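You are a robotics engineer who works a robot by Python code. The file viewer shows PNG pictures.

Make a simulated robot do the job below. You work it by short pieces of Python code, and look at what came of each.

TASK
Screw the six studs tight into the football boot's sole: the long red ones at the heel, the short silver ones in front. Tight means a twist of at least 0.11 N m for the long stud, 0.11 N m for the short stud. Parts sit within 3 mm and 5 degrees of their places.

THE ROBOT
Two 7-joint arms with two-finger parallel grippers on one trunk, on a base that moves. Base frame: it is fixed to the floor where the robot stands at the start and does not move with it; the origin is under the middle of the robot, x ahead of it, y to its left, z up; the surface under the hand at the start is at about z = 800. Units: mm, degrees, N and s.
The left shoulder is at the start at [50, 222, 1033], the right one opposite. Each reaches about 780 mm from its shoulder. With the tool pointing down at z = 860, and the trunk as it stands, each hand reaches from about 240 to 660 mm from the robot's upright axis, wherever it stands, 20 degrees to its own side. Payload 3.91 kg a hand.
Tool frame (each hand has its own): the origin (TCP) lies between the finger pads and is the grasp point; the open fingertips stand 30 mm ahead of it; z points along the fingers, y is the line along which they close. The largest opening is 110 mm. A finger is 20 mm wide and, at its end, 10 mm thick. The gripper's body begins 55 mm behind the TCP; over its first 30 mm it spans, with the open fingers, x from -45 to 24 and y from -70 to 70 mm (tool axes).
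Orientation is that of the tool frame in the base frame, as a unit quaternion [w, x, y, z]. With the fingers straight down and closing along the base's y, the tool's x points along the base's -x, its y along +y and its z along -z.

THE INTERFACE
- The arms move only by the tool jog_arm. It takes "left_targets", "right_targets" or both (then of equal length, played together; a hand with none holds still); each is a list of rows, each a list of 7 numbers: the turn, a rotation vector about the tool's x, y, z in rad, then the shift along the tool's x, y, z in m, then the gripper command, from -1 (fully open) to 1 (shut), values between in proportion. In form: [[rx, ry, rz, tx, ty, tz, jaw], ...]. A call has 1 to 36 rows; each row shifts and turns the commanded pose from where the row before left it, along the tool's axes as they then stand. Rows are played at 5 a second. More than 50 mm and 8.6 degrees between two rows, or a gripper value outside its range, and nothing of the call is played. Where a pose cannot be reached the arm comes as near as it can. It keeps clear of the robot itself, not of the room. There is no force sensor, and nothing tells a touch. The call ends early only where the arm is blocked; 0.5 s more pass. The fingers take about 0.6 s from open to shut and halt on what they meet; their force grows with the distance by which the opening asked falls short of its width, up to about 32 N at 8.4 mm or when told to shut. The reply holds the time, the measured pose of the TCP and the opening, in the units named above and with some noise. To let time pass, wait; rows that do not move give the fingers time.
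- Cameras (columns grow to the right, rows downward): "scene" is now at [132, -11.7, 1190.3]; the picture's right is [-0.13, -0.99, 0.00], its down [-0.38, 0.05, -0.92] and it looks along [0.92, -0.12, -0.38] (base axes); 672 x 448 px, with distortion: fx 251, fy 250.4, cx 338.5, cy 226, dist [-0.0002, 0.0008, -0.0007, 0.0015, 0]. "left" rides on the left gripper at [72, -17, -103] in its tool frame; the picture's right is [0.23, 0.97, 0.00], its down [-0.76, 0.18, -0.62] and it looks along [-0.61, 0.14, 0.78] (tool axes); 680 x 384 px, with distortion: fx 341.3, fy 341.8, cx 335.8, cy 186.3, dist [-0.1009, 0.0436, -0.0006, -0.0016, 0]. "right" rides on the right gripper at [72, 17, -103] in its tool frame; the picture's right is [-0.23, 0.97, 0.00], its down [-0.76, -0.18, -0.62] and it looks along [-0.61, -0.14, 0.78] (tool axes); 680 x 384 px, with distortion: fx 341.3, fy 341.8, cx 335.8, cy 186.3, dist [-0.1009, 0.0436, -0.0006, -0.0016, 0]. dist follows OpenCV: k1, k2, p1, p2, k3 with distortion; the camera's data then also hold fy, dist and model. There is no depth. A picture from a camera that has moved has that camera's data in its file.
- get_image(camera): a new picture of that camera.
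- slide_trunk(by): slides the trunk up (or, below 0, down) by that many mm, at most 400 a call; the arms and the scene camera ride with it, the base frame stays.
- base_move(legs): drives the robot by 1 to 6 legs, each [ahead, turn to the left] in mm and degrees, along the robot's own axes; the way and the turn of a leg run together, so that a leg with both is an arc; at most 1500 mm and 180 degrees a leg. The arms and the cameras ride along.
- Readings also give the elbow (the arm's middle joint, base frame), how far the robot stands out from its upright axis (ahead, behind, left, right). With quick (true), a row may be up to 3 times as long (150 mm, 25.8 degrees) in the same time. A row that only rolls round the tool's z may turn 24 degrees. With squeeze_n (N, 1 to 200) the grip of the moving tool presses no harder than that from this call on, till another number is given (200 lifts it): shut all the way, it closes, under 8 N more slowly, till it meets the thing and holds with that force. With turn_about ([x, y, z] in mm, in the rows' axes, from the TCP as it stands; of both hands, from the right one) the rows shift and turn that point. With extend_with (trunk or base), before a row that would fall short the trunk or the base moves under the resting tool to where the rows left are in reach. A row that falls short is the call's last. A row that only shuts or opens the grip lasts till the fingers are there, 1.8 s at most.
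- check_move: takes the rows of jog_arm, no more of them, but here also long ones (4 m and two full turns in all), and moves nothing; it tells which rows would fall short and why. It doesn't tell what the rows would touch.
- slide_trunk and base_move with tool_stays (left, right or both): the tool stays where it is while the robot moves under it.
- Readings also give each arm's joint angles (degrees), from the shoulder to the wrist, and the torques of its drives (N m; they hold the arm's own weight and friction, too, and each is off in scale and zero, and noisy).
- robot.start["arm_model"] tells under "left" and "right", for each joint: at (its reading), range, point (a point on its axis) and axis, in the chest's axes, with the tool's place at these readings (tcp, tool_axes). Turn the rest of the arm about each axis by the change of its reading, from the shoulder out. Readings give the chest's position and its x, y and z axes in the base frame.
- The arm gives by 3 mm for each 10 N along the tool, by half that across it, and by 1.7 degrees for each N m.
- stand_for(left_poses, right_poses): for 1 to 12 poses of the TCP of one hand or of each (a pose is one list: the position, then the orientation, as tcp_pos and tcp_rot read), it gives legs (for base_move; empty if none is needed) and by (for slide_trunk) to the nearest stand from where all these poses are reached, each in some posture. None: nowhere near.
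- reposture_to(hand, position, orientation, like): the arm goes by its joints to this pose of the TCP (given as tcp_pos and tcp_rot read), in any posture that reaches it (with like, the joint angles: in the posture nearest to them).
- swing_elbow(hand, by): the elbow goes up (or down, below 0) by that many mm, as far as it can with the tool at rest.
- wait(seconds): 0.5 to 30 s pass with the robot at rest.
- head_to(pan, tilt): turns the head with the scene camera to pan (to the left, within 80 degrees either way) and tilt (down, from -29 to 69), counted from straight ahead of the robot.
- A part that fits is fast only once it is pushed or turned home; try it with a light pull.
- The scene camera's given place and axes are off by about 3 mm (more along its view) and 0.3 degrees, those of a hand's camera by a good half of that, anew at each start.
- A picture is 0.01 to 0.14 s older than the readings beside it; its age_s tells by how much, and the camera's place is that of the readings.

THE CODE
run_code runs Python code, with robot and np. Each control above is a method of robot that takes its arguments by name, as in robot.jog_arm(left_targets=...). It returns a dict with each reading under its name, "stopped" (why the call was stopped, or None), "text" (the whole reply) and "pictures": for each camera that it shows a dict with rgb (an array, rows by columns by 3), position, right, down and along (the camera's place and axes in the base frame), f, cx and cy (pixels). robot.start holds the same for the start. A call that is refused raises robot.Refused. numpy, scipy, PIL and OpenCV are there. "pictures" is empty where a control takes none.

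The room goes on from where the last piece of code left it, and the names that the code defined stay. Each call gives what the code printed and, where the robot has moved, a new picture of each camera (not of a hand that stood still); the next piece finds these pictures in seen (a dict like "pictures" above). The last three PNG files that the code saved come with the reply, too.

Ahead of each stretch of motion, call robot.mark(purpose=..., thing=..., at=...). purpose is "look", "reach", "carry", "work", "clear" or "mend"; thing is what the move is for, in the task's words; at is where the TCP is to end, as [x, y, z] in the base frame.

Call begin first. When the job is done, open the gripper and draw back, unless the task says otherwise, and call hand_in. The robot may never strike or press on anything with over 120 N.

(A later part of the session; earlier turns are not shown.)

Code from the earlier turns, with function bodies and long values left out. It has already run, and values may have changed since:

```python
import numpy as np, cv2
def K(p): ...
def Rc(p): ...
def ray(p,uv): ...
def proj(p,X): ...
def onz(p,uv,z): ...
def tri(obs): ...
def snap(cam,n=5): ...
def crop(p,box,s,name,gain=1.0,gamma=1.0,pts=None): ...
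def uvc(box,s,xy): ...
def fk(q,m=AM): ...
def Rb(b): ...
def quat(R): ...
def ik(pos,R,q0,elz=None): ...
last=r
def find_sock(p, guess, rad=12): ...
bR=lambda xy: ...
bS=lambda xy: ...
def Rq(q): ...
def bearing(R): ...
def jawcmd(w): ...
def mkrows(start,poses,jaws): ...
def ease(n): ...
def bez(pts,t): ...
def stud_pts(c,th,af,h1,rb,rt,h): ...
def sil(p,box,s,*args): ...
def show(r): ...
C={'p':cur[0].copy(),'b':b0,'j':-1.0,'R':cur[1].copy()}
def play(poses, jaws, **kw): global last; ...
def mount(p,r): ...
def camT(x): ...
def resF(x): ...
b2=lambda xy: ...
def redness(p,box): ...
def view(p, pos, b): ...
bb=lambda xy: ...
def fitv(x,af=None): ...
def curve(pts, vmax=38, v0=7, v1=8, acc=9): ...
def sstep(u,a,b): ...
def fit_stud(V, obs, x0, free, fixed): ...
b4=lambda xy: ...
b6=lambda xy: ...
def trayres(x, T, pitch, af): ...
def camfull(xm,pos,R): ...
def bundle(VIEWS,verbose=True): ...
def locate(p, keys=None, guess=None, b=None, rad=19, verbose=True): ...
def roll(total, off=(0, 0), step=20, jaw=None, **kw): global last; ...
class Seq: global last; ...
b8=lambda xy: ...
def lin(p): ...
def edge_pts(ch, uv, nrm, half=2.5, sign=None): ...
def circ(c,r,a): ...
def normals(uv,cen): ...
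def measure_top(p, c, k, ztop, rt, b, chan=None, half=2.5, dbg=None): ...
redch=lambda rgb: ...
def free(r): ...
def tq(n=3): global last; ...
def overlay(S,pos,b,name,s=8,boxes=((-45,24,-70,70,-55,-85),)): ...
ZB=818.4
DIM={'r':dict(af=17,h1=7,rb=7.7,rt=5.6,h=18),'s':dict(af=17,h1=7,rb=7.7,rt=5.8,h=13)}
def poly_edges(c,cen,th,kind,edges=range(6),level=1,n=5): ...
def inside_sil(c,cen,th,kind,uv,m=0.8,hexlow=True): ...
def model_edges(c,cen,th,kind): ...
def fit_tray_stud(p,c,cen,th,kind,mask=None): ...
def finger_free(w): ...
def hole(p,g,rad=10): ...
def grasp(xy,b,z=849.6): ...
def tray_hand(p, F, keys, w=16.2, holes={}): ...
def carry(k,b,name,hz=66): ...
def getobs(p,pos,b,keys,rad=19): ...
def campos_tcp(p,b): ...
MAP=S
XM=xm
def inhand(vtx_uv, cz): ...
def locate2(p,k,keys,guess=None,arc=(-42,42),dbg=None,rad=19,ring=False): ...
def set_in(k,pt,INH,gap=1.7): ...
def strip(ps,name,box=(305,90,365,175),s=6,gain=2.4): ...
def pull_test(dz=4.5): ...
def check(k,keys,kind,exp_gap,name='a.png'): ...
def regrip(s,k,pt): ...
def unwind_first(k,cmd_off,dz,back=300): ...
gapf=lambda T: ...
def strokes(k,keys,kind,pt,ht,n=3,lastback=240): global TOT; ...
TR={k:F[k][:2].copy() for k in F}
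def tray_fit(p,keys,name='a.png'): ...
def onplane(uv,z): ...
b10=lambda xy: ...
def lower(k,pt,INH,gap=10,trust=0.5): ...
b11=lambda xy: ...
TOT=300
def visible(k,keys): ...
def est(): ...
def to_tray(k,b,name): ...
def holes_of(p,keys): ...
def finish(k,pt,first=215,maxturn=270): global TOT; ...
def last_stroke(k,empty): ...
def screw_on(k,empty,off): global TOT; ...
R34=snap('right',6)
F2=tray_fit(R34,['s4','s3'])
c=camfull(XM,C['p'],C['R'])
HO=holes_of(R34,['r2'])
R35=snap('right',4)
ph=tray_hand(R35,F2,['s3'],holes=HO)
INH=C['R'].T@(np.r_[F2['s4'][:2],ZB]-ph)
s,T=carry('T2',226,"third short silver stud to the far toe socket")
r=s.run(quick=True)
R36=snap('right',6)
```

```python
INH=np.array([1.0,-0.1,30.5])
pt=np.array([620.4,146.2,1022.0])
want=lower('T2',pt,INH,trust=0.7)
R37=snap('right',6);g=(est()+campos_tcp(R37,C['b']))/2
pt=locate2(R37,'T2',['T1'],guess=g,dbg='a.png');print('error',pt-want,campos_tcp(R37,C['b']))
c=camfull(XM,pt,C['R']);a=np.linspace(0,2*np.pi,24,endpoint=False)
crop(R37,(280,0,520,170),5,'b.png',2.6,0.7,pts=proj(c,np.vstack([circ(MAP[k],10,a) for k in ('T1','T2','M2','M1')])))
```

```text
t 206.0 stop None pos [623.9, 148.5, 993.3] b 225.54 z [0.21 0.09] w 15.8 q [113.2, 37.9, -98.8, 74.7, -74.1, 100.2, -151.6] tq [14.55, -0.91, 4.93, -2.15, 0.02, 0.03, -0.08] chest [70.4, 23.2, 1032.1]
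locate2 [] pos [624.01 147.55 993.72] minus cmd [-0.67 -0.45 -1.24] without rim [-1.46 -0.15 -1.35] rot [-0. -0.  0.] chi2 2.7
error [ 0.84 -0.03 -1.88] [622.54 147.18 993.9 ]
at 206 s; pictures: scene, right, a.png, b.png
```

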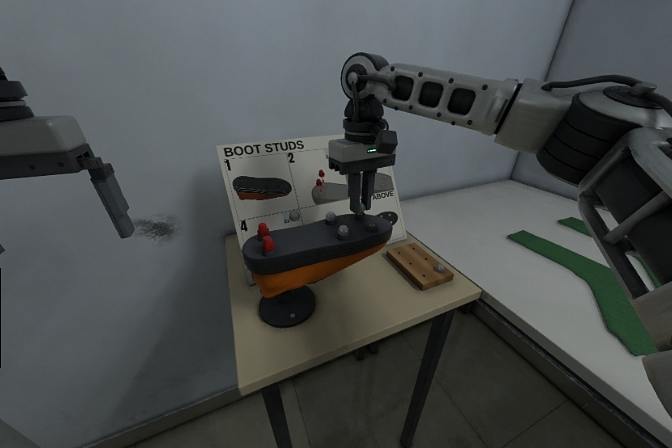

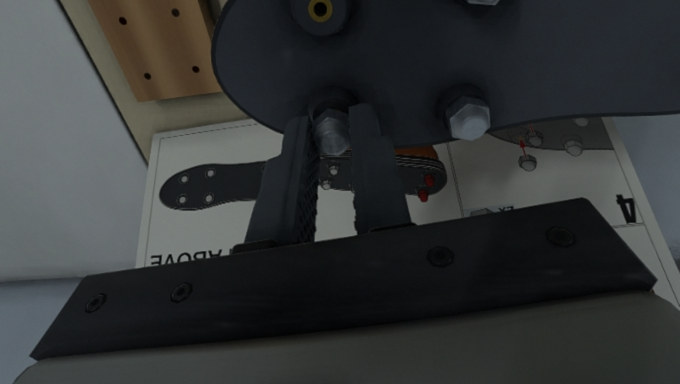

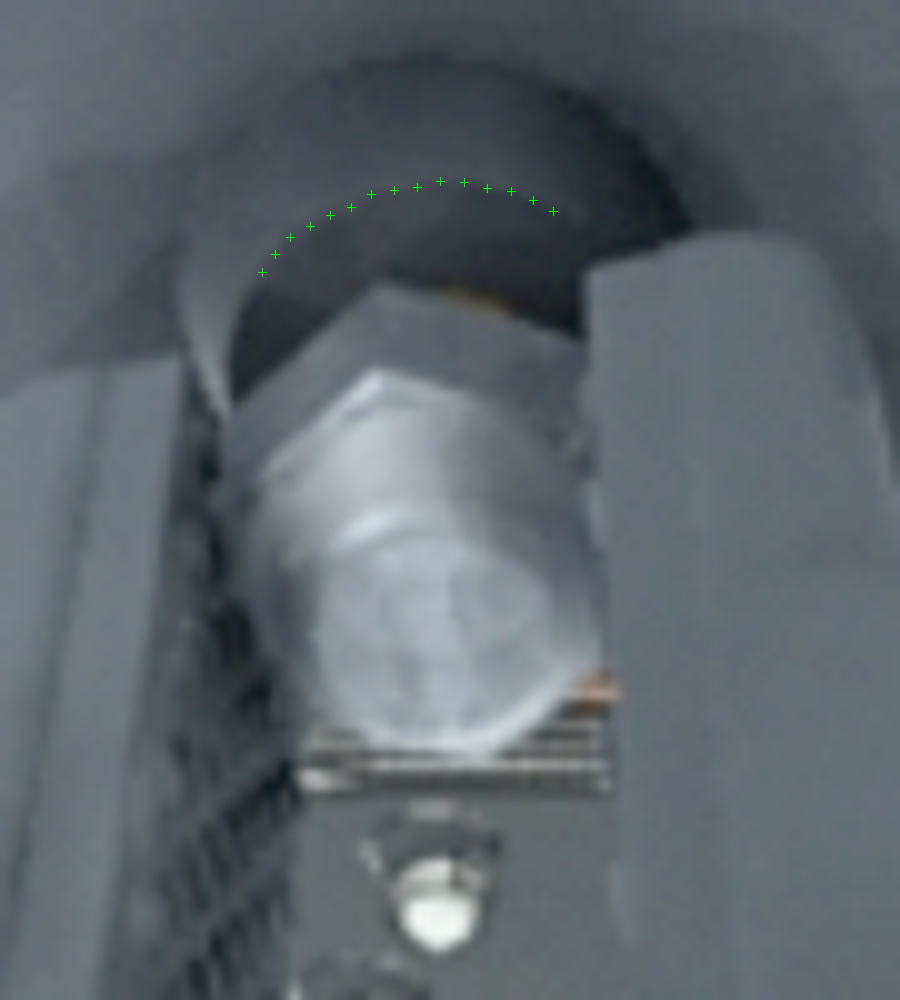

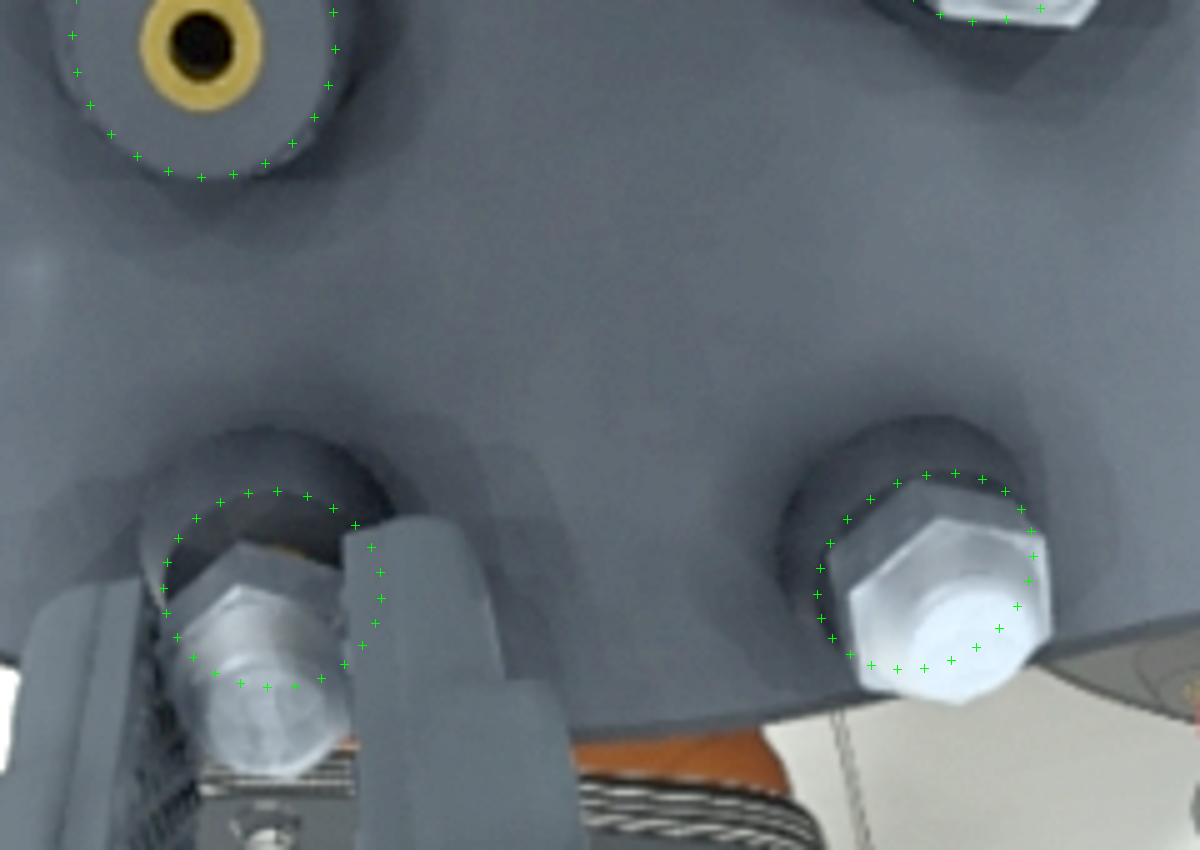

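```python
print(inhand(b11((383,281)),30.5))
INH=np.array([1.15,-0.05,30.5])
pt=pt+[-0.1,0.15,0]
robot.mark(purpose="work",thing="set the third short silver stud into its socket and screw it tight",at=list(MAP['T2']+[0,0,32]))
want=set_in('T2',pt,INH,gap=1.5)
R38=snap('right',6);g=(est()+campos_tcp(R38,C['b']))/2
pt=locate2(R38,'T2',['T1'],guess=g,dbg='b.png');print('stud base minus socket',pt+C['R']@INH-MAP['T2'],campos_tcp(R38,C['b']))
```

```text
[ 1.29  0.13 30.5 ]
t 207.1 stop None pos [621.7, 146.9, 988.4] b 225.54 z [ 0.41 -0.08] w 15.8 q [113.6, 38.3, -100.5, 75.7, -73.5, 98.6, -151.3] tq [11.62, -1.47, 3.66, -1.11, 0.31, 0.22, -0.08] chest [69.7, 23.9, 1033.7]
locate2 ['T1'] pos [622.83 147.34 989.31] minus cmd [-1.26 -0.61  0.98] without rim [-1.52 -0.44  1.44] rot [ 0.   -0.   -0.24] chi2 7.1
stud base minus socket [-0.49 -0.32  3.72] [620.74 149.08 990.8 ]
at 207 s; pictures: scene, right, b.png
```

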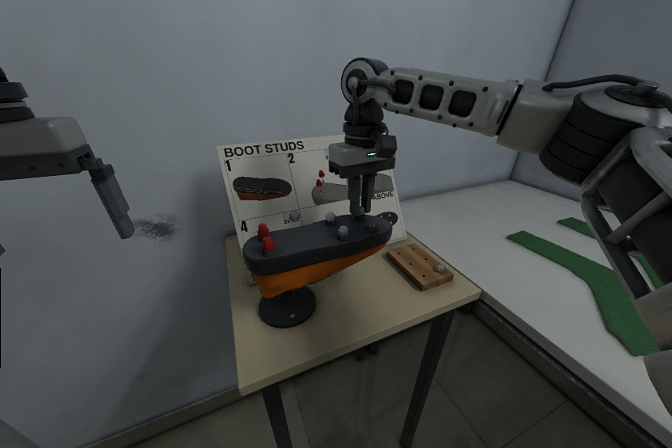

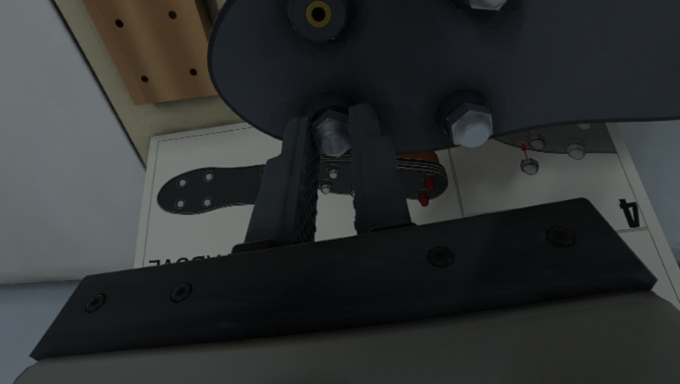

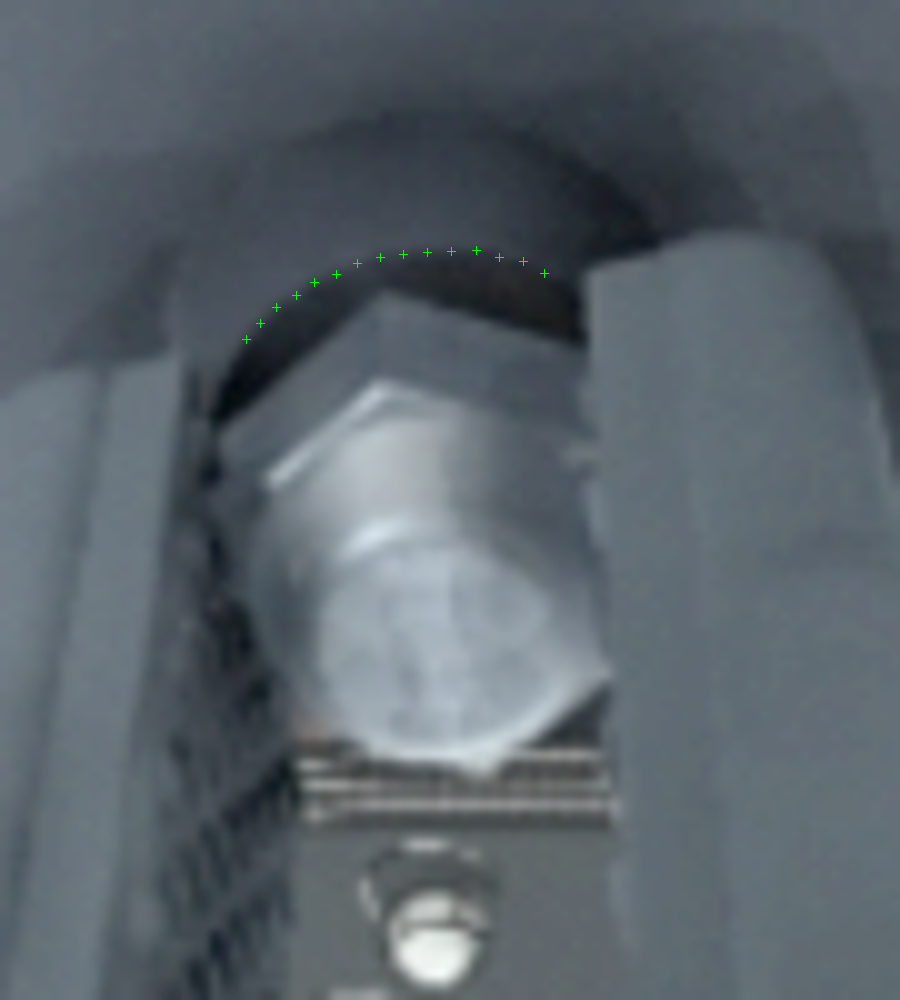

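```python
def check(k,keys,kind,exp_gap,name='a.png'):
    p=snap('right',4);pt=locate2(p,k,keys,guess=(est()+campos_tcp(p,C['b']))/2+[0,0,0.3])
    assert np.linalg.norm(pt-MAP[k]-[0,0,32.2])<3.5
    c=camfull(XM,pt,C['R'])
    zt,ref,d2,db=measure_top(p,c,k,MAP[k][2]+13.7+exp_gap,DIM[kind]['rt'],C['b'],dbg=name)
    print('TOT',TOT,'top above socket %.2f'%(zt-MAP[k][2]),'rim ref %.2f'%ref,'expected gap %.2f'%exp_gap)
    return p,pt,zt-MAP[k][2]
def screw_on(k,empty,off,ecc=0.0):
    global TOT
    r=roll(300,(ecc,0),step=23.5) if abs(ecc)>0.4 else Seq().roll(300).run()
    TOT=300
    sh,Ra,Rb_=pull_test(4.5)
    if np.abs(sh).max()>0.6: print('pull moved it');return False
    unwind_first(k,off,3.0)
    return strokes(k,visible(k,empty),'s',None,12.5,n=3,lastback=240)
ok=screw_on('T2',['T1'],np.array([-0.9,-0.5,-0.8]),0.65)
print(ok,TOT,C['b'])
```

```text
t 210.1 stop None pos [623.1, 148.8, 988.4] b 285.69 z [0.07 0.09] w 15.8 q [127.7, 33.4, -125.2, 75.4, -57.3, 87.2, 143.1] tq [13.14, -1.13, 2.61, -4.01, -0.4, 0.46, -0.08] chest [69.3, 23.1, 1032.1]
t 210.7 stop None pos [623.2, 148.8, 988.4] b 285.53 z [-0.02  0.16] w 15.8 q [127.8, 33.5, -125.2, 75.5, -57.2, 87.3, 143.3] tq [16.73, -1.07, 4.78, -4.69, -0.19, 0.94, -0.13] chest [69.3, 24.0, 1031.8]
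boss shift in picture under the pull (px) [0. 0.] score 0.99
t 214.6 stop None pos [621.4, 147.0, 986.4] b 225.90 z [-0.05  0.1 ] w 27.9 q [110.8, 38.7, -95.8, 75.9, -76.1, 100.9, -151.0] tq [14.38, -1.5, 4.73, -2.11, 0.0, 0.04, -0.09] chest [69.0, 23.7, 1032.1]
locate2 [] pos [622.11 146.54 987.07] minus cmd [-1.34 -0.76 -1.02] without rim [-1.43 -0.25 -0.79] rot [-0. -0.  0.] chi2 1.7
TOT 300 top above socket 16.31 rim ref 0.13 expected gap 2.53
t 218.0 stop None pos [623.0, 146.5, 986.1] b 285.69 z [-0.07 -0.09] w 15.8 q [127.0, 33.7, -124.4, 75.4, -58.0, 87.6, 143.4] tq [15.14, -2.32, 4.89, -4.49, -0.15, -0.64, -0.04] chest [70.8, 23.5, 1031.4]
t 221.5 stop None pos [622.5, 147.3, 987.5] b 226.16 z [ 0.15 -0.06] w 27.7 q [110.3, 38.7, -95.0, 75.8, -76.6, 101.4, -151.1] tq [15.14, -1.29, 4.74, -2.36, -0.02, 0.15, -0.06] chest [70.9, 23.8, 1031.6]
locate2 [] pos [622.53 145.98 987.35] minus cmd [-0.92 -1.31 -0.74] without rim [-0.68 -0.2  -0.19] rot [-0.  0. -0.] chi2 2.9
TOT 600 top above socket 15.65 rim ref 0.15 expected gap 1.87
t 225.2 stop None pos [622.1, 148.8, 986.0] b 285.44 z [0.16 0.02] w 15.9 q [126.9, 33.9, -123.8, 75.8, -58.5, 87.7, 144.0] tq [14.25, -1.92, 3.9, -3.78, 0.02, 0.06, -0.07] chest [71.0, 23.8, 1031.5]
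t 228.7 stop None pos [621.9, 149.0, 985.7] b 225.90 z [-0.05  0.1 ] w 27.7 q [110.6, 38.6, -95.5, 75.5, -76.0, 101.1, -151.0] tq [14.48, -0.99, 4.92, -1.65, 0.11, 0.06, -0.14] chest [69.1, 23.8, 1030.6]
locate2 [] pos [622.21 147.2  986.53] minus cmd [-1.26 -0.91 -1.5 ] without rim [-1.26 -0.16 -1.13] rot [-0. -0.  0.] chi2 1.7
TOT 900 top above socket 15.24 rim ref 0.17 expected gap 1.20
t 232.9 stop None pos [622.2, 148.9, 986.3] b 285.69 z [ 0. -0.] w 15.8 q [126.4, 34.1, -123.0, 75.6, -58.9, 88.2, 143.8] tq [16.34, -1.64, 5.36, -4.96, -0.1, 0.23, -0.15] chest [70.4, 23.1, 1031.8]
t 236.4 stop None pos [623.7, 146.2, 987.4] b 165.64 z [0.36 0.07] w 27.8 q [112.6, 38.6, -98.5, 75.7, -74.5, 99.7, -91.2] tq [15.07, -1.55, 4.72, -2.28, 0.04, 0.04, -0.01] chest [70.1, 23.0, 1031.6]
True 1200 165.99999999999991
at 236 s; pictures: scene, right, a.png, b.png, c.png
```

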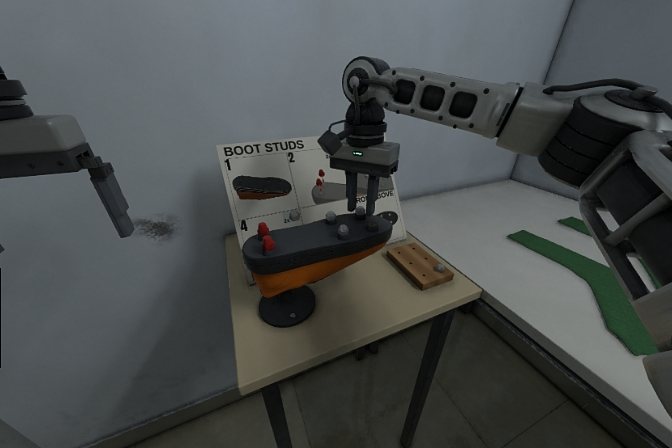

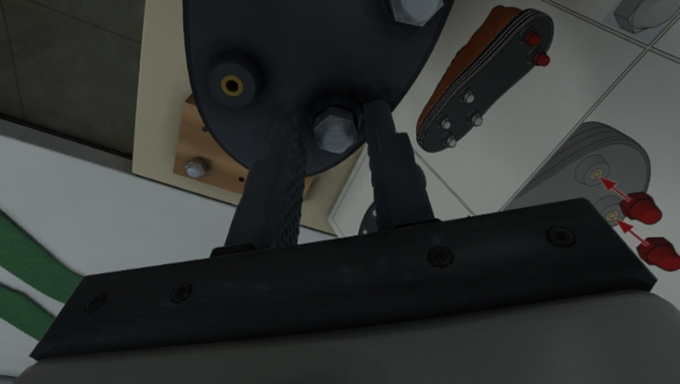

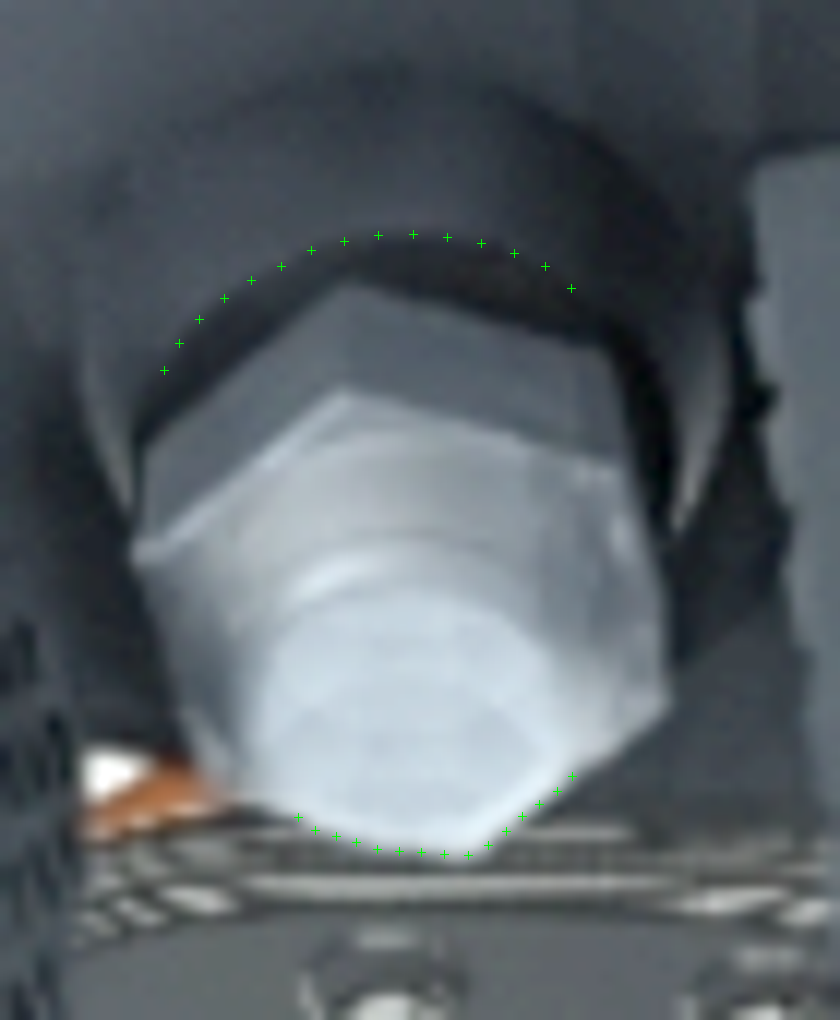

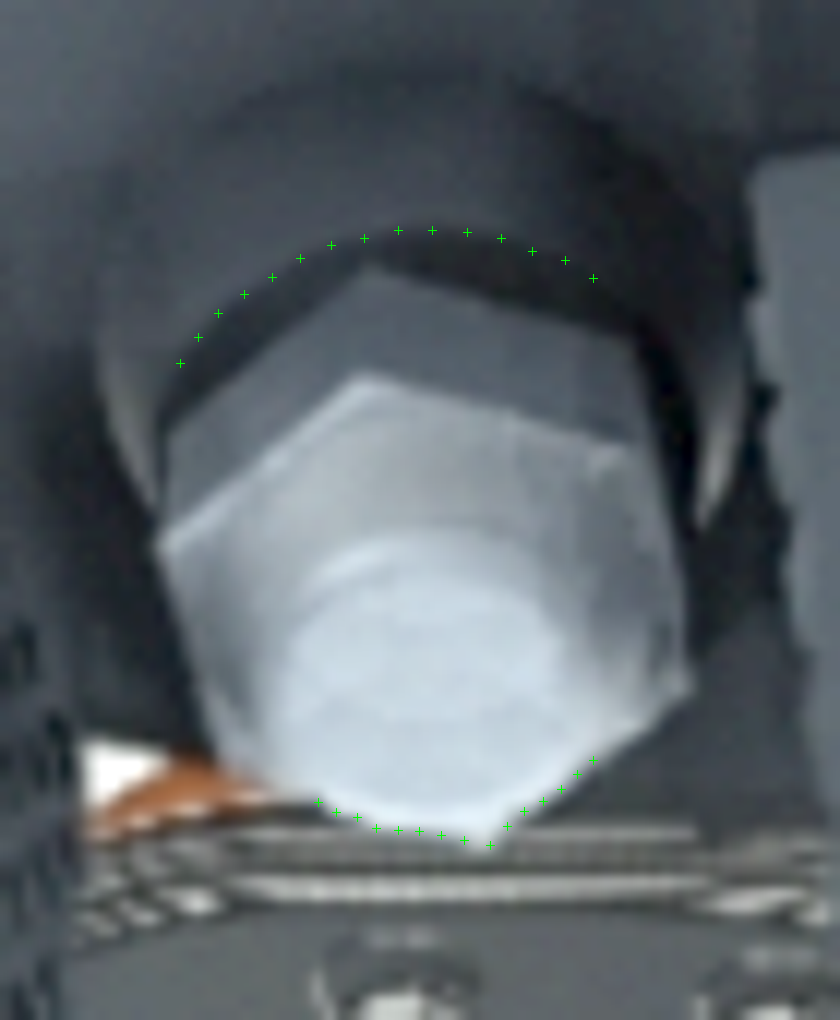

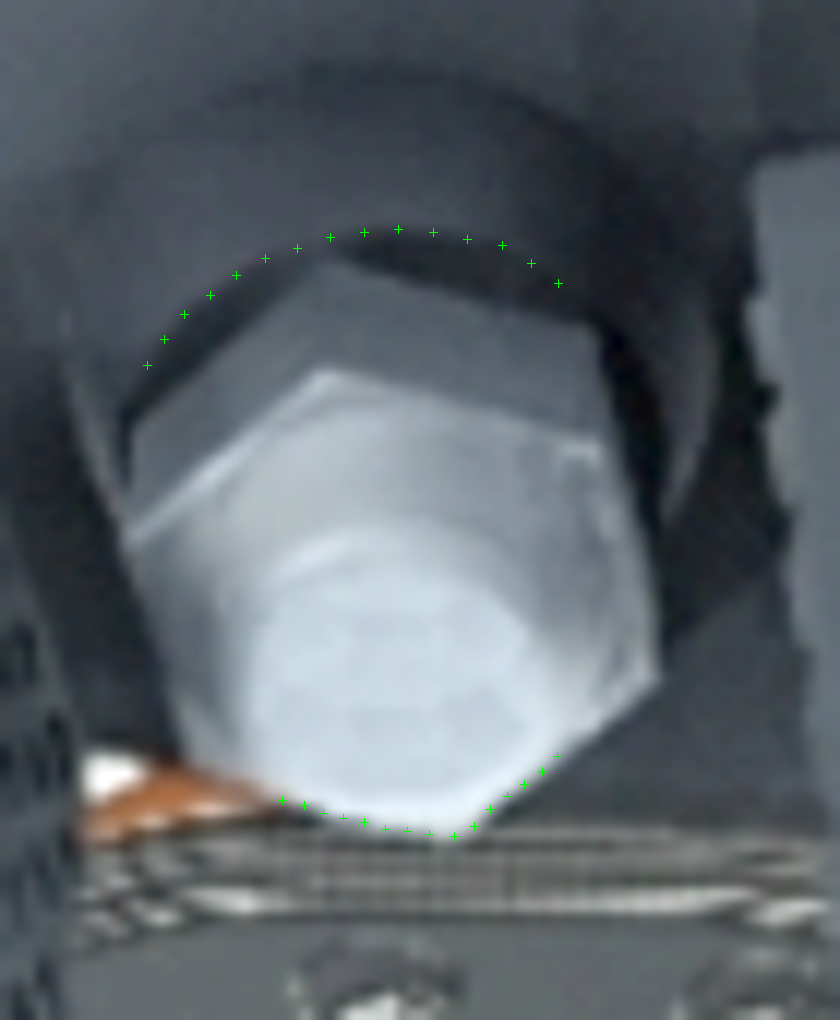

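```python
m=last_stroke('T2',['T1'])
assert m>0.15
r=to_tray('s3',-20.8,"last short silver stud")
R39=snap('right',6);F2=tray_fit(R39,['s3'])
c=camfull(XM,C['p'],C['R']);print({k:proj(c,np.r_[TR[k],ZB])[0] for k in TR})
```

```text
locate2 ['T1'] pos [623.25 145.82 988.99] minus cmd [-0.57 -1.87  0.2 ] without rim [-0.81 -1.62 -0.16] rot [ 0.02 -0.02 -0.48] chi2 9.1
t 239.5 stop None pos [622.6, 148.5, 984.8] b 310.31 z [ 0.06 -0.15] w 15.5 q [124.0, 35.1, -118.8, 75.6, -61.9, 90.1, 120.4] tq [14.58, -2.24, 4.94, -2.79, 0.39, -0.51, -0.05] chest [70.2, 22.8, 1032.3]
t 240.4 stop None pos [622.6, 148.6, 984.8] b 291.19 z [-0.03 -0.25] w 15.5 q [125.5, 34.4, -121.9, 75.7, -59.9, 88.7, 138.8] tq [14.79, -1.13, 5.12, -3.72, 0.02, 0.04, 0.04] chest [70.5, 22.5, 1034.2]
TOT 1435
t 241.0 stop None pos [622.4, 148.6, 984.8] b 280.46 z [ 0.34 -0.13] w 16.1 q [126.3, 34.2, -123.0, 76.2, -59.4, 87.8, 149.5] tq [15.58, -0.82, 5.02, -4.54, -0.03, 0.1, 0.35] chest [70.5, 22.4, 1034.2]
TOT 1446
tq7 [0.27] mean 0.270 w 16.1
twist about 0.39 N m
t 242.9 stop None pos [623.1, 147.4, 985.9] b 279.82 z [ 0.41 -0.05] w 28.1 q [126.3, 34.1, -123.0, 76.0, -59.3, 87.7, 150.0] tq [14.14, -1.03, 4.27, -3.26, -0.1, 0.05, -0.07] chest [70.3, 22.4, 1034.2]
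t 245.8 stop None pos [663.7, -28.9, 884.0] b 339.02 z [ 0.11 -0.02] w 28.1 q [123.1, 66.8, -125.7, 93.2, -77.9, 84.6, 80.2] tq [10.29, -4.7, 5.16, -2.57, 0.04, 0.14, -0.07] chest [70.4, 22.5, 1034.3]
s3 [666.54 -28.26 188.57] [1.15 0.33] 28 0.15 0.41
{'r1': array([160.1 , 122.66]), 's4': array([159.49,  47.17]), 's2': array([238.24, 142.15]), 's1': array([312.5, 160.8]), 's3': array([333.96,  95.39]), 'r2': array([248.66,  70.89])}
at 246 s; pictures: scene, right, b.png, c.png, a.png
```

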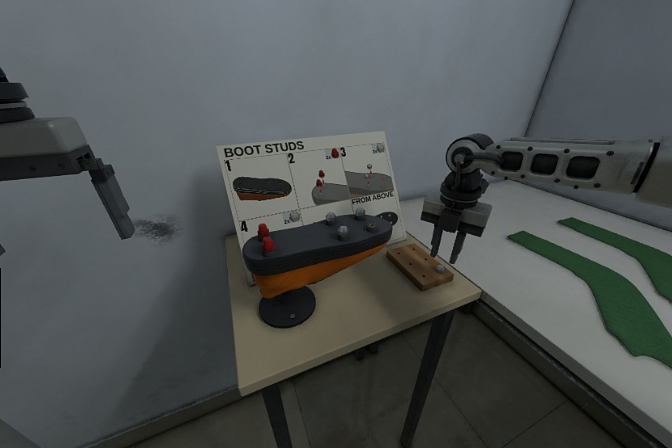

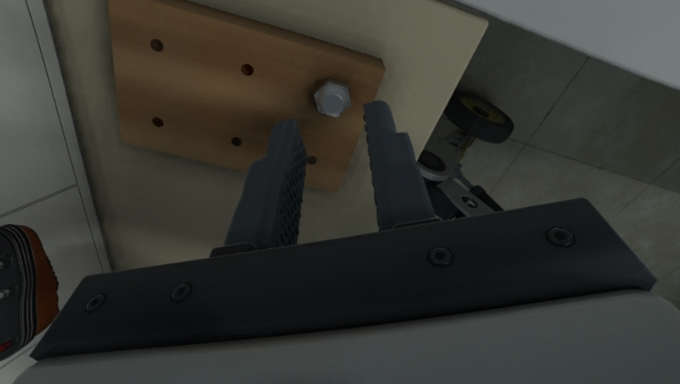

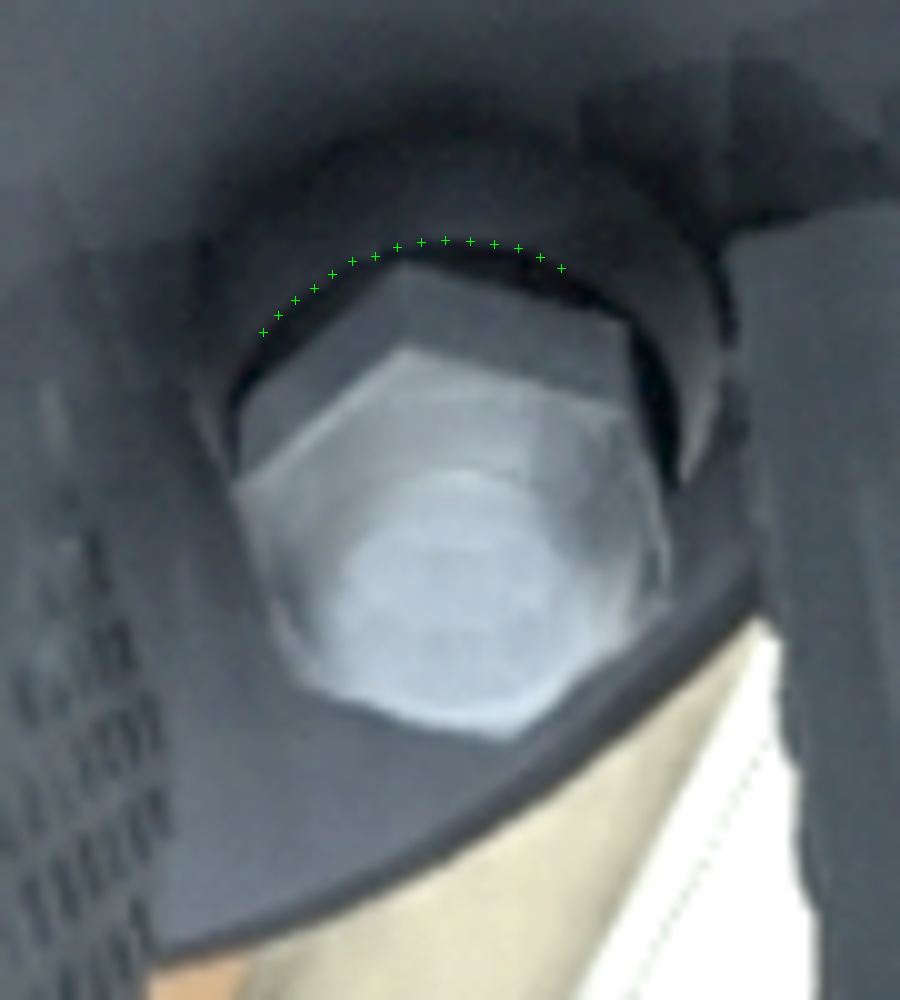

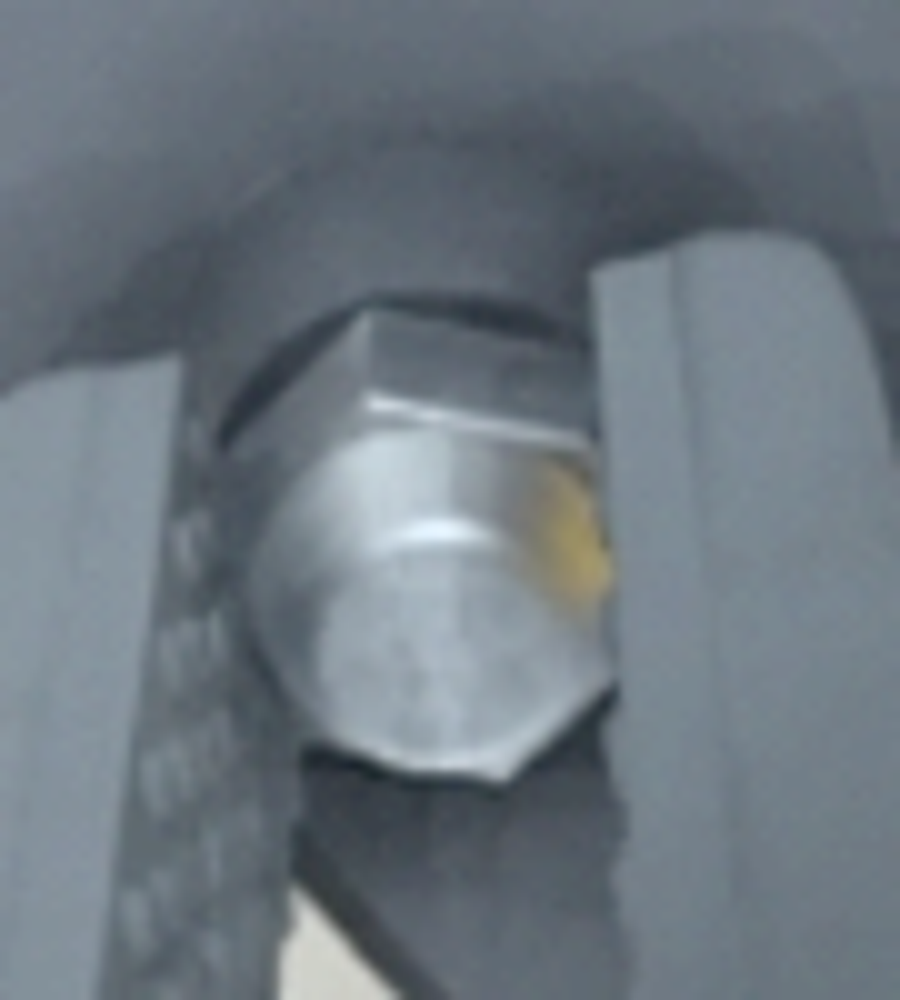

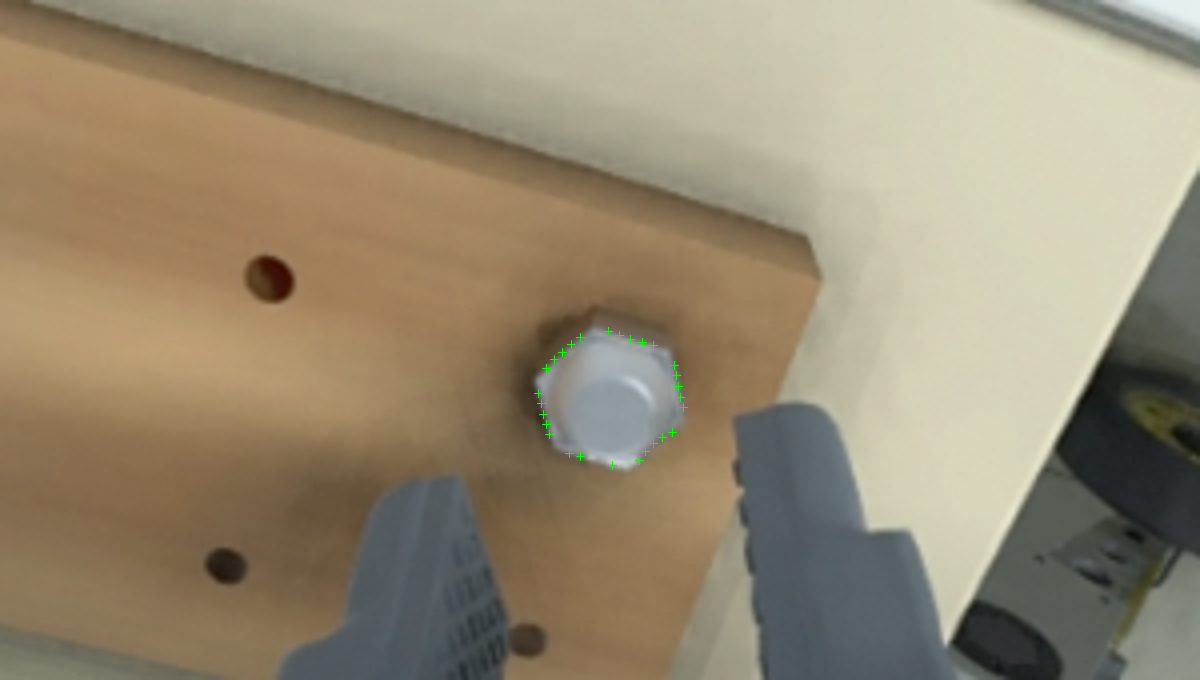

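```python
FF={'s3':np.r_[TR['s3'],188.7]}
HO={k:TR[k] for k in ('r1','s4','r2','s2')}
ph0=tray_hand(R39,FF,['s3'],w=28,holes=HO);d=ph0-C['p'];print(d)
d=np.clip(d,-1.5,1.5)
r=grasp(TR['s3']-d[:2]+[0,0.4],-21.0,848.8-d[2])
R40=snap('right',4)
ph=tray_hand(R40,FF,[],holes={k:TR[k] for k in ('r1','s4','r2','s2')})
INH=C['R'].T@(np.r_[TR['s3'],ZB]-ph);print('in hand',INH, 'reading',last['right_tcp_pos'],campos_tcp(R40,C['b']))
crop(R40,(290,80,380,180),10,'a.png',2.2,0.8)
assert 15.4<r['right_grip_width']<16.5 and 29<INH[2]<32.5
s,T=carry('T1',232,"last short silver stud to the near toe socket");print(T)
assert np.abs(np.diff(T[:,3])).max()<25
r=s.run(quick=True)
R41=snap('right',6)
pt,ob=locate(R41,['T1'],guess=(est()+campos_tcp(R41,C['b']))/2);print(campos_tcp(R41,C['b']))
crop(R41,(290,80,380,180),10,'b.png',2.2,0.8)
```

```text
tray hand [-1.26  0.08 -0.61 -0.14  0.02  0.14] chi2 9.3
[-1.26  0.08 -0.61]
t 247.4 stop None pos [663.6, -26.6, 847.7] b 338.91 z [ 0.11 -0.02] w 15.6 q [116.5, 67.3, -123.6, 93.3, -80.6, 80.6, 80.8] tq [9.7, -3.95, 4.53, -1.37, -0.04, -0.01, -0.04] chest [70.0, 23.0, 1033.6]
tray hand [-1.47  0.76 -0.55 -0.07  0.07  0.22] chi2 8.5
in hand [ 0.58  0.93 30.46] reading [663.6, -26.6, 847.7] [664.77 -27.13 849.  ]
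17 rows, max turn 20.463235294117652
[[ 666.65  -28.26  856.14  -21.  ]
 [ 666.65  -28.26  870.57  -21.  ]
 [ 666.65  -28.26  891.72  -21.  ]
 [ 666.64  -28.25  912.88  -11.7 ]
 [ 666.33  -27.69  934.02    6.9 ]
 [ 665.63  -26.43  955.13   27.37]
 [ 664.25  -23.94  976.07   47.83]
 [ 660.85  -17.8   995.99   68.29]
 [ 655.48   -8.11 1013.93   88.76]
 [ 647.4     6.48 1026.78  109.22]
 [ 637.7    23.99 1033.    129.68]
 [ 627.44   42.49 1032.9   150.15]
 [ 617.19   60.98 1032.18  170.61]
 [ 606.98   79.41 1030.31  191.07]
 [ 596.86   97.67 1026.91  211.54]
 [ 589.61  110.75 1023.31  226.42]
 [ 586.04  117.21 1021.14  232.  ]]
t 251.2 stop None pos [581.7, 116.9, 1018.9] b 231.80 z [0.1  0.05] w 15.6 q [116.0, 44.4, -94.2, 87.3, -72.0, 104.7, -149.9] tq [13.11, -1.24, 4.95, -2.33, 0.05, 0.13, -0.11] chest [70.2, 23.4, 1032.3]
locate ['T1'] pos [ 583.    116.99 1020.45] minus cmd [-3.03 -0.21 -0.7 ] rot [-0. -0. -0.] chi2 0.0
[ 581.32  117.47 1021.  ]
at 251 s; pictures: scene, right, a.png, b.png
```

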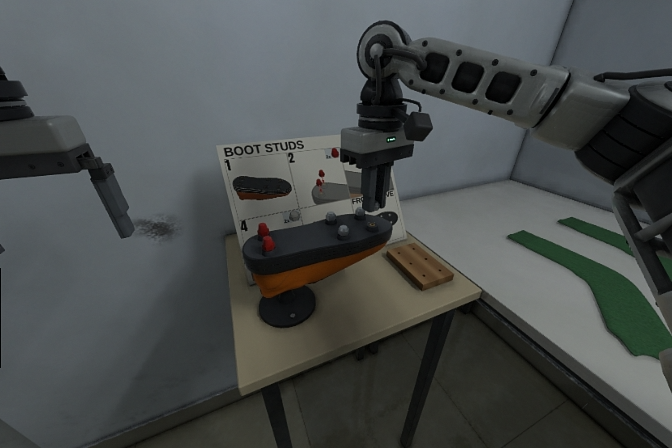

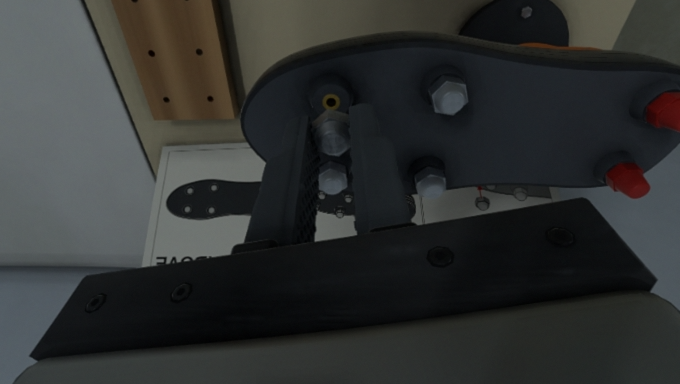

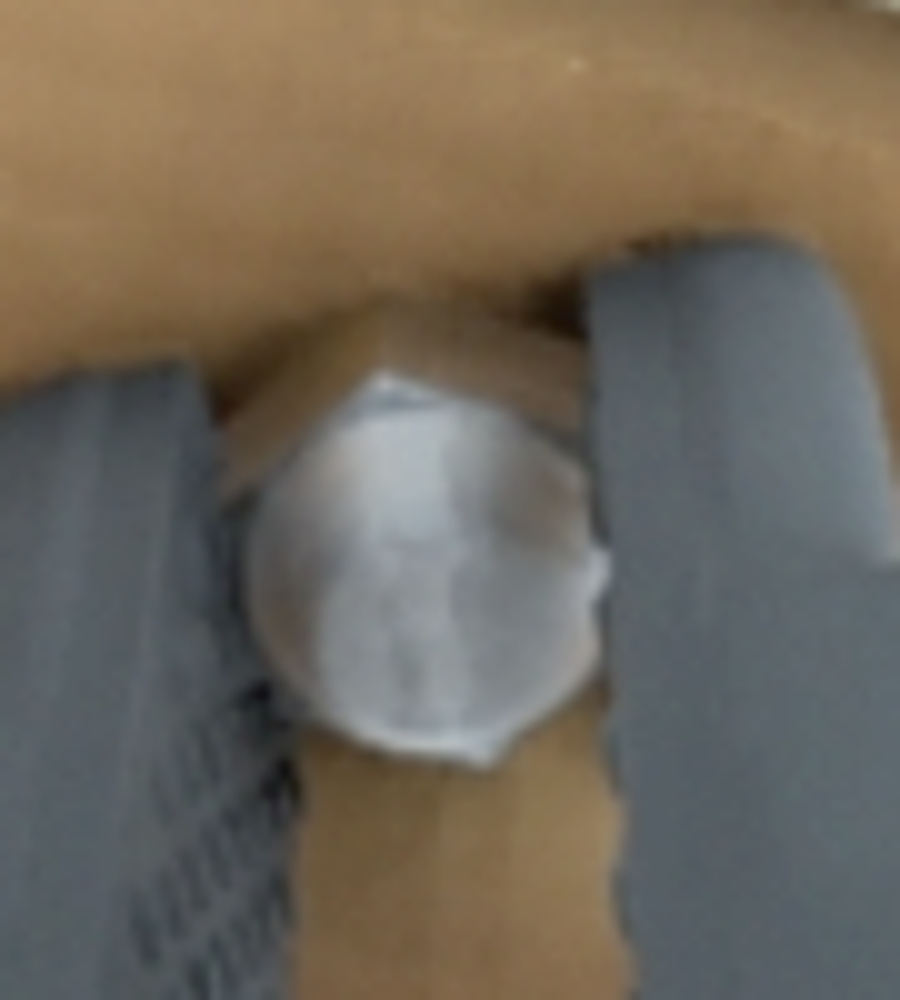

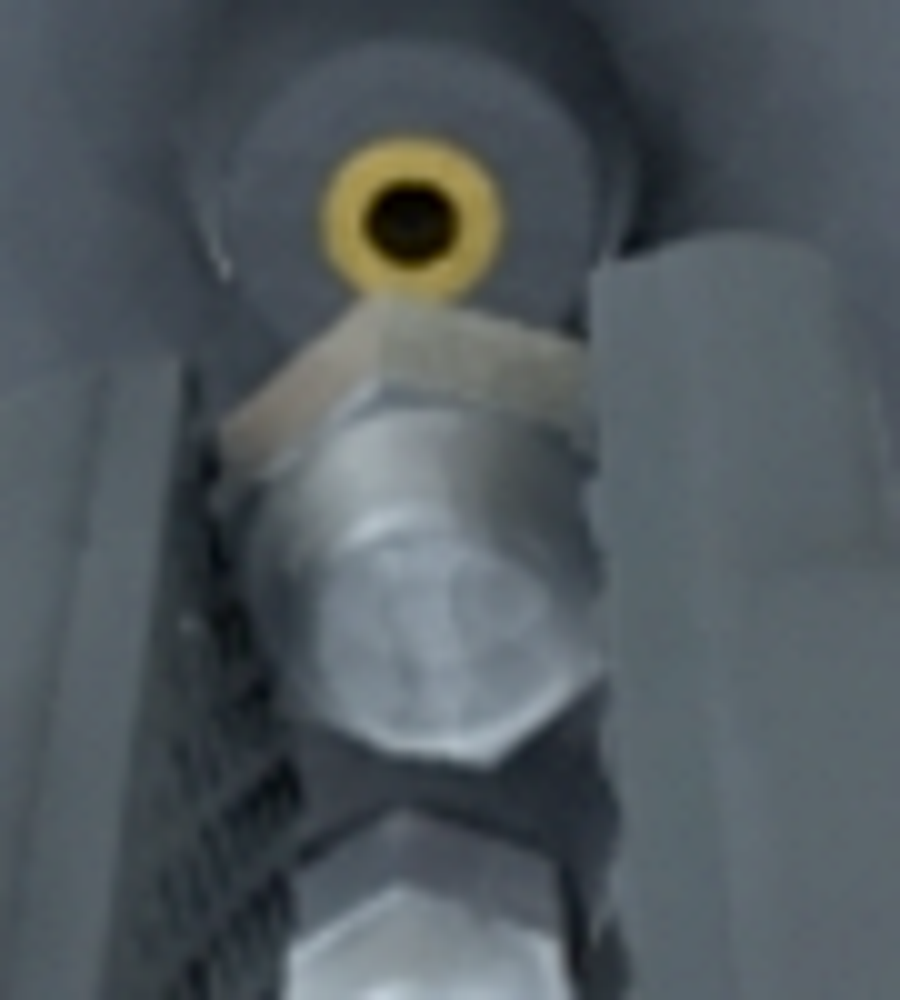

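```python
INH=np.array([0.9,-0.05,30.5])
want=lower('T1',C['p']+[-1.6,-0.4,-1.0],INH,trust=1.0)
R42=snap('right',6);g=(est()+campos_tcp(R42,C['b']))/2
pt=locate2(R42,'T1',[],guess=g+[0.6,-0.3,0.3],dbg='a.png');print('error',pt-want,campos_tcp(R42,C['b']))
c=camfull(XM,pt,C['R']);a=np.linspace(0,2*np.pi,24,endpoint=False)
crop(R42,(280,60,520,230),5,'b.png',2.6,0.7,pts=proj(c,np.vstack([circ(MAP[k],10,a) for k in ('T1','T2','M2','M1')])))
```

```text
t 252.4 stop None pos [587.5, 117.7, 995.7] b 231.44 z [ 0.26 -0.01] w 15.6 q [114.1, 45.6, -96.3, 89.4, -73.4, 101.1, -149.7] tq [12.72, -0.95, 5.02, -2.65, -0.06, 0.04, -0.14] chest [69.0, 23.7, 1036.3]
locate2 [] pos [586.17 117.56 995.24] minus cmd [-1.98 -0.79 -1.4 ] without rim [-1.14 -0.26 -0.84] rot [-0.  0.  0.] chi2 1.3
error [-0.38 -0.39 -0.4 ] [585.32 119.07 995.3 ]
at 252 s; pictures: scene, right, a.png, b.png
```

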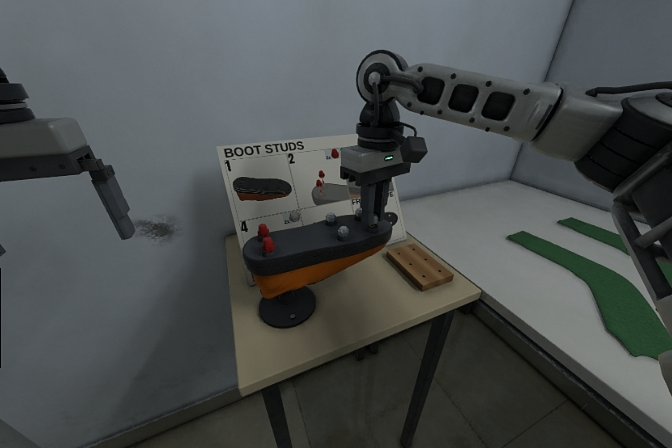

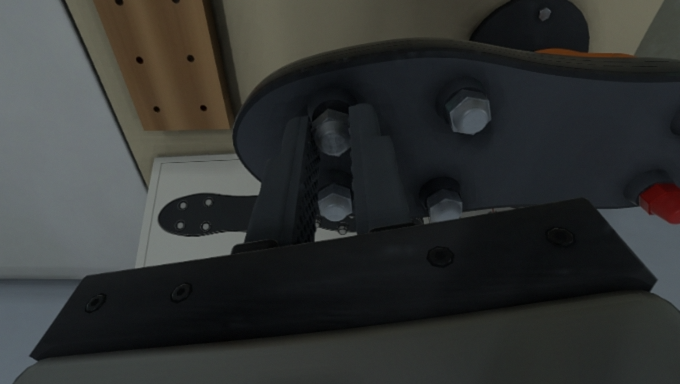

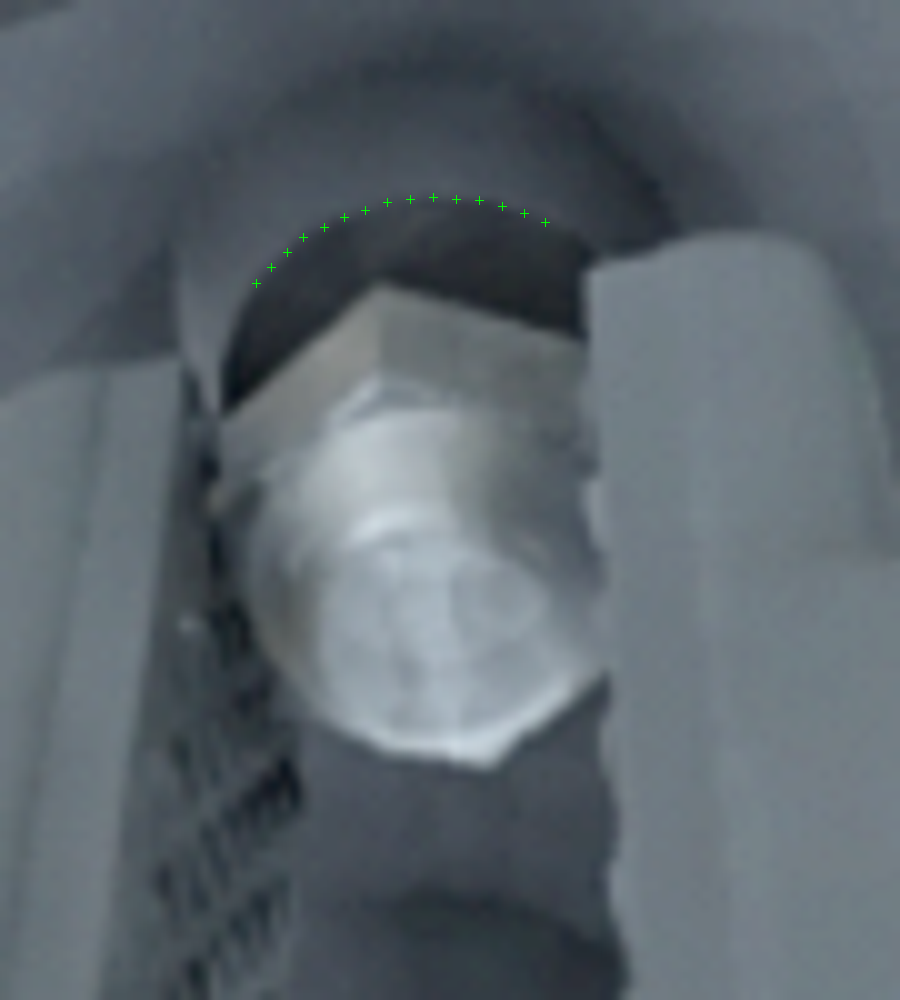

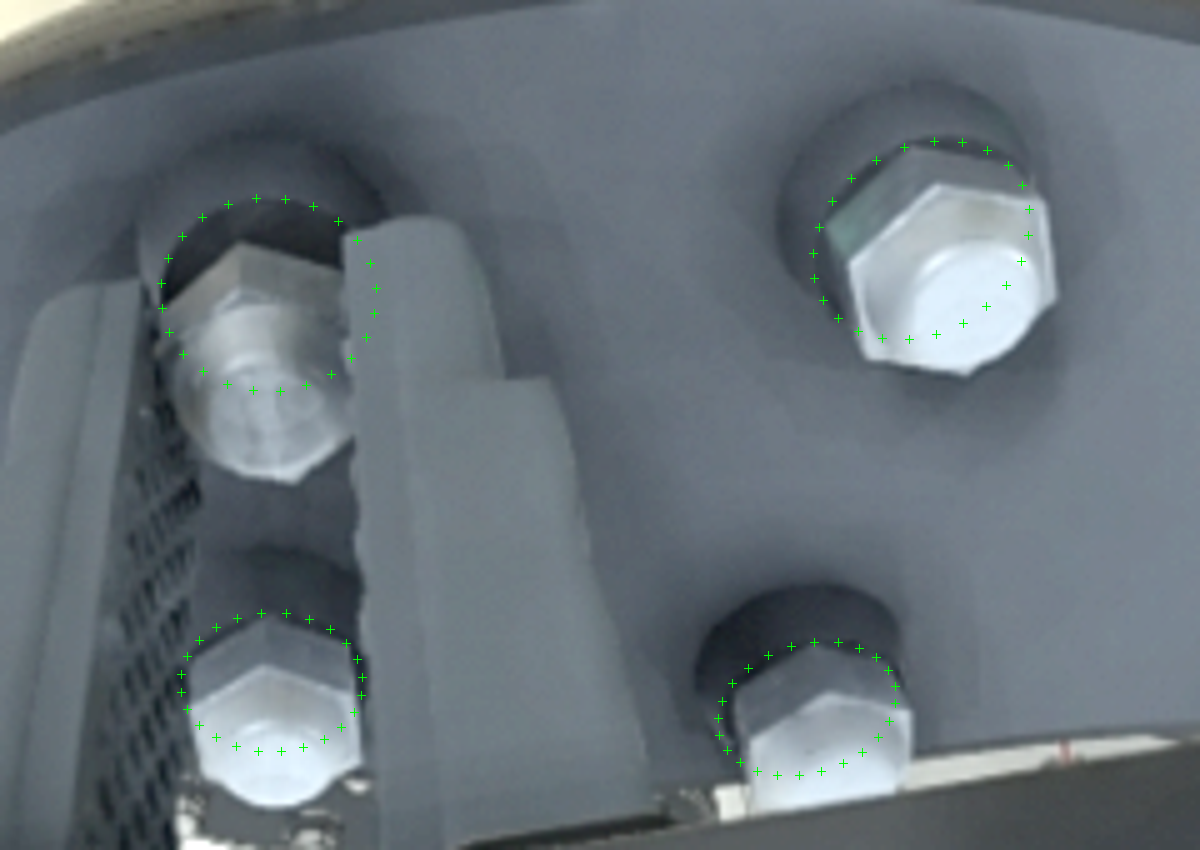

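```python
INH=np.array([1.0,-0.02,30.5])
robot.mark(purpose="work",thing="set the last short silver stud into its socket and screw it tight",at=list(MAP['T1']+[0,0,32]))
want=set_in('T1',pt,INH,gap=1.5)
R43=snap('right',6);g=(est()+campos_tcp(R43,C['b']))/2
pt=locate2(R43,'T1',[],guess=g,dbg='b.png');print('stud base minus socket',pt+C['R']@INH-MAP['T1'],campos_tcp(R43,C['b']))
```

```text
t 253.4 stop None pos [585.8, 119.4, 989.4] b 231.44 z [-0.05  0.1 ] w 15.6 q [113.4, 45.8, -96.4, 89.6, -73.7, 100.4, -149.8] tq [11.64, -0.17, 3.67, -2.18, -0.5, 0.16, -0.1] chest [68.6, 23.7, 1036.4]
locate2 [] pos [586.49 118.03 989.8 ] minus cmd [-2.13 -0.76  1.26] without rim [-2.8  -0.11  1.4 ] rot [-0. -0.  0.] chi2 1.6
stud base minus socket [-0.15  0.02  4.16] [585.82 117.97 990.5 ]
at 253 s; pictures: scene, right, b.png
```

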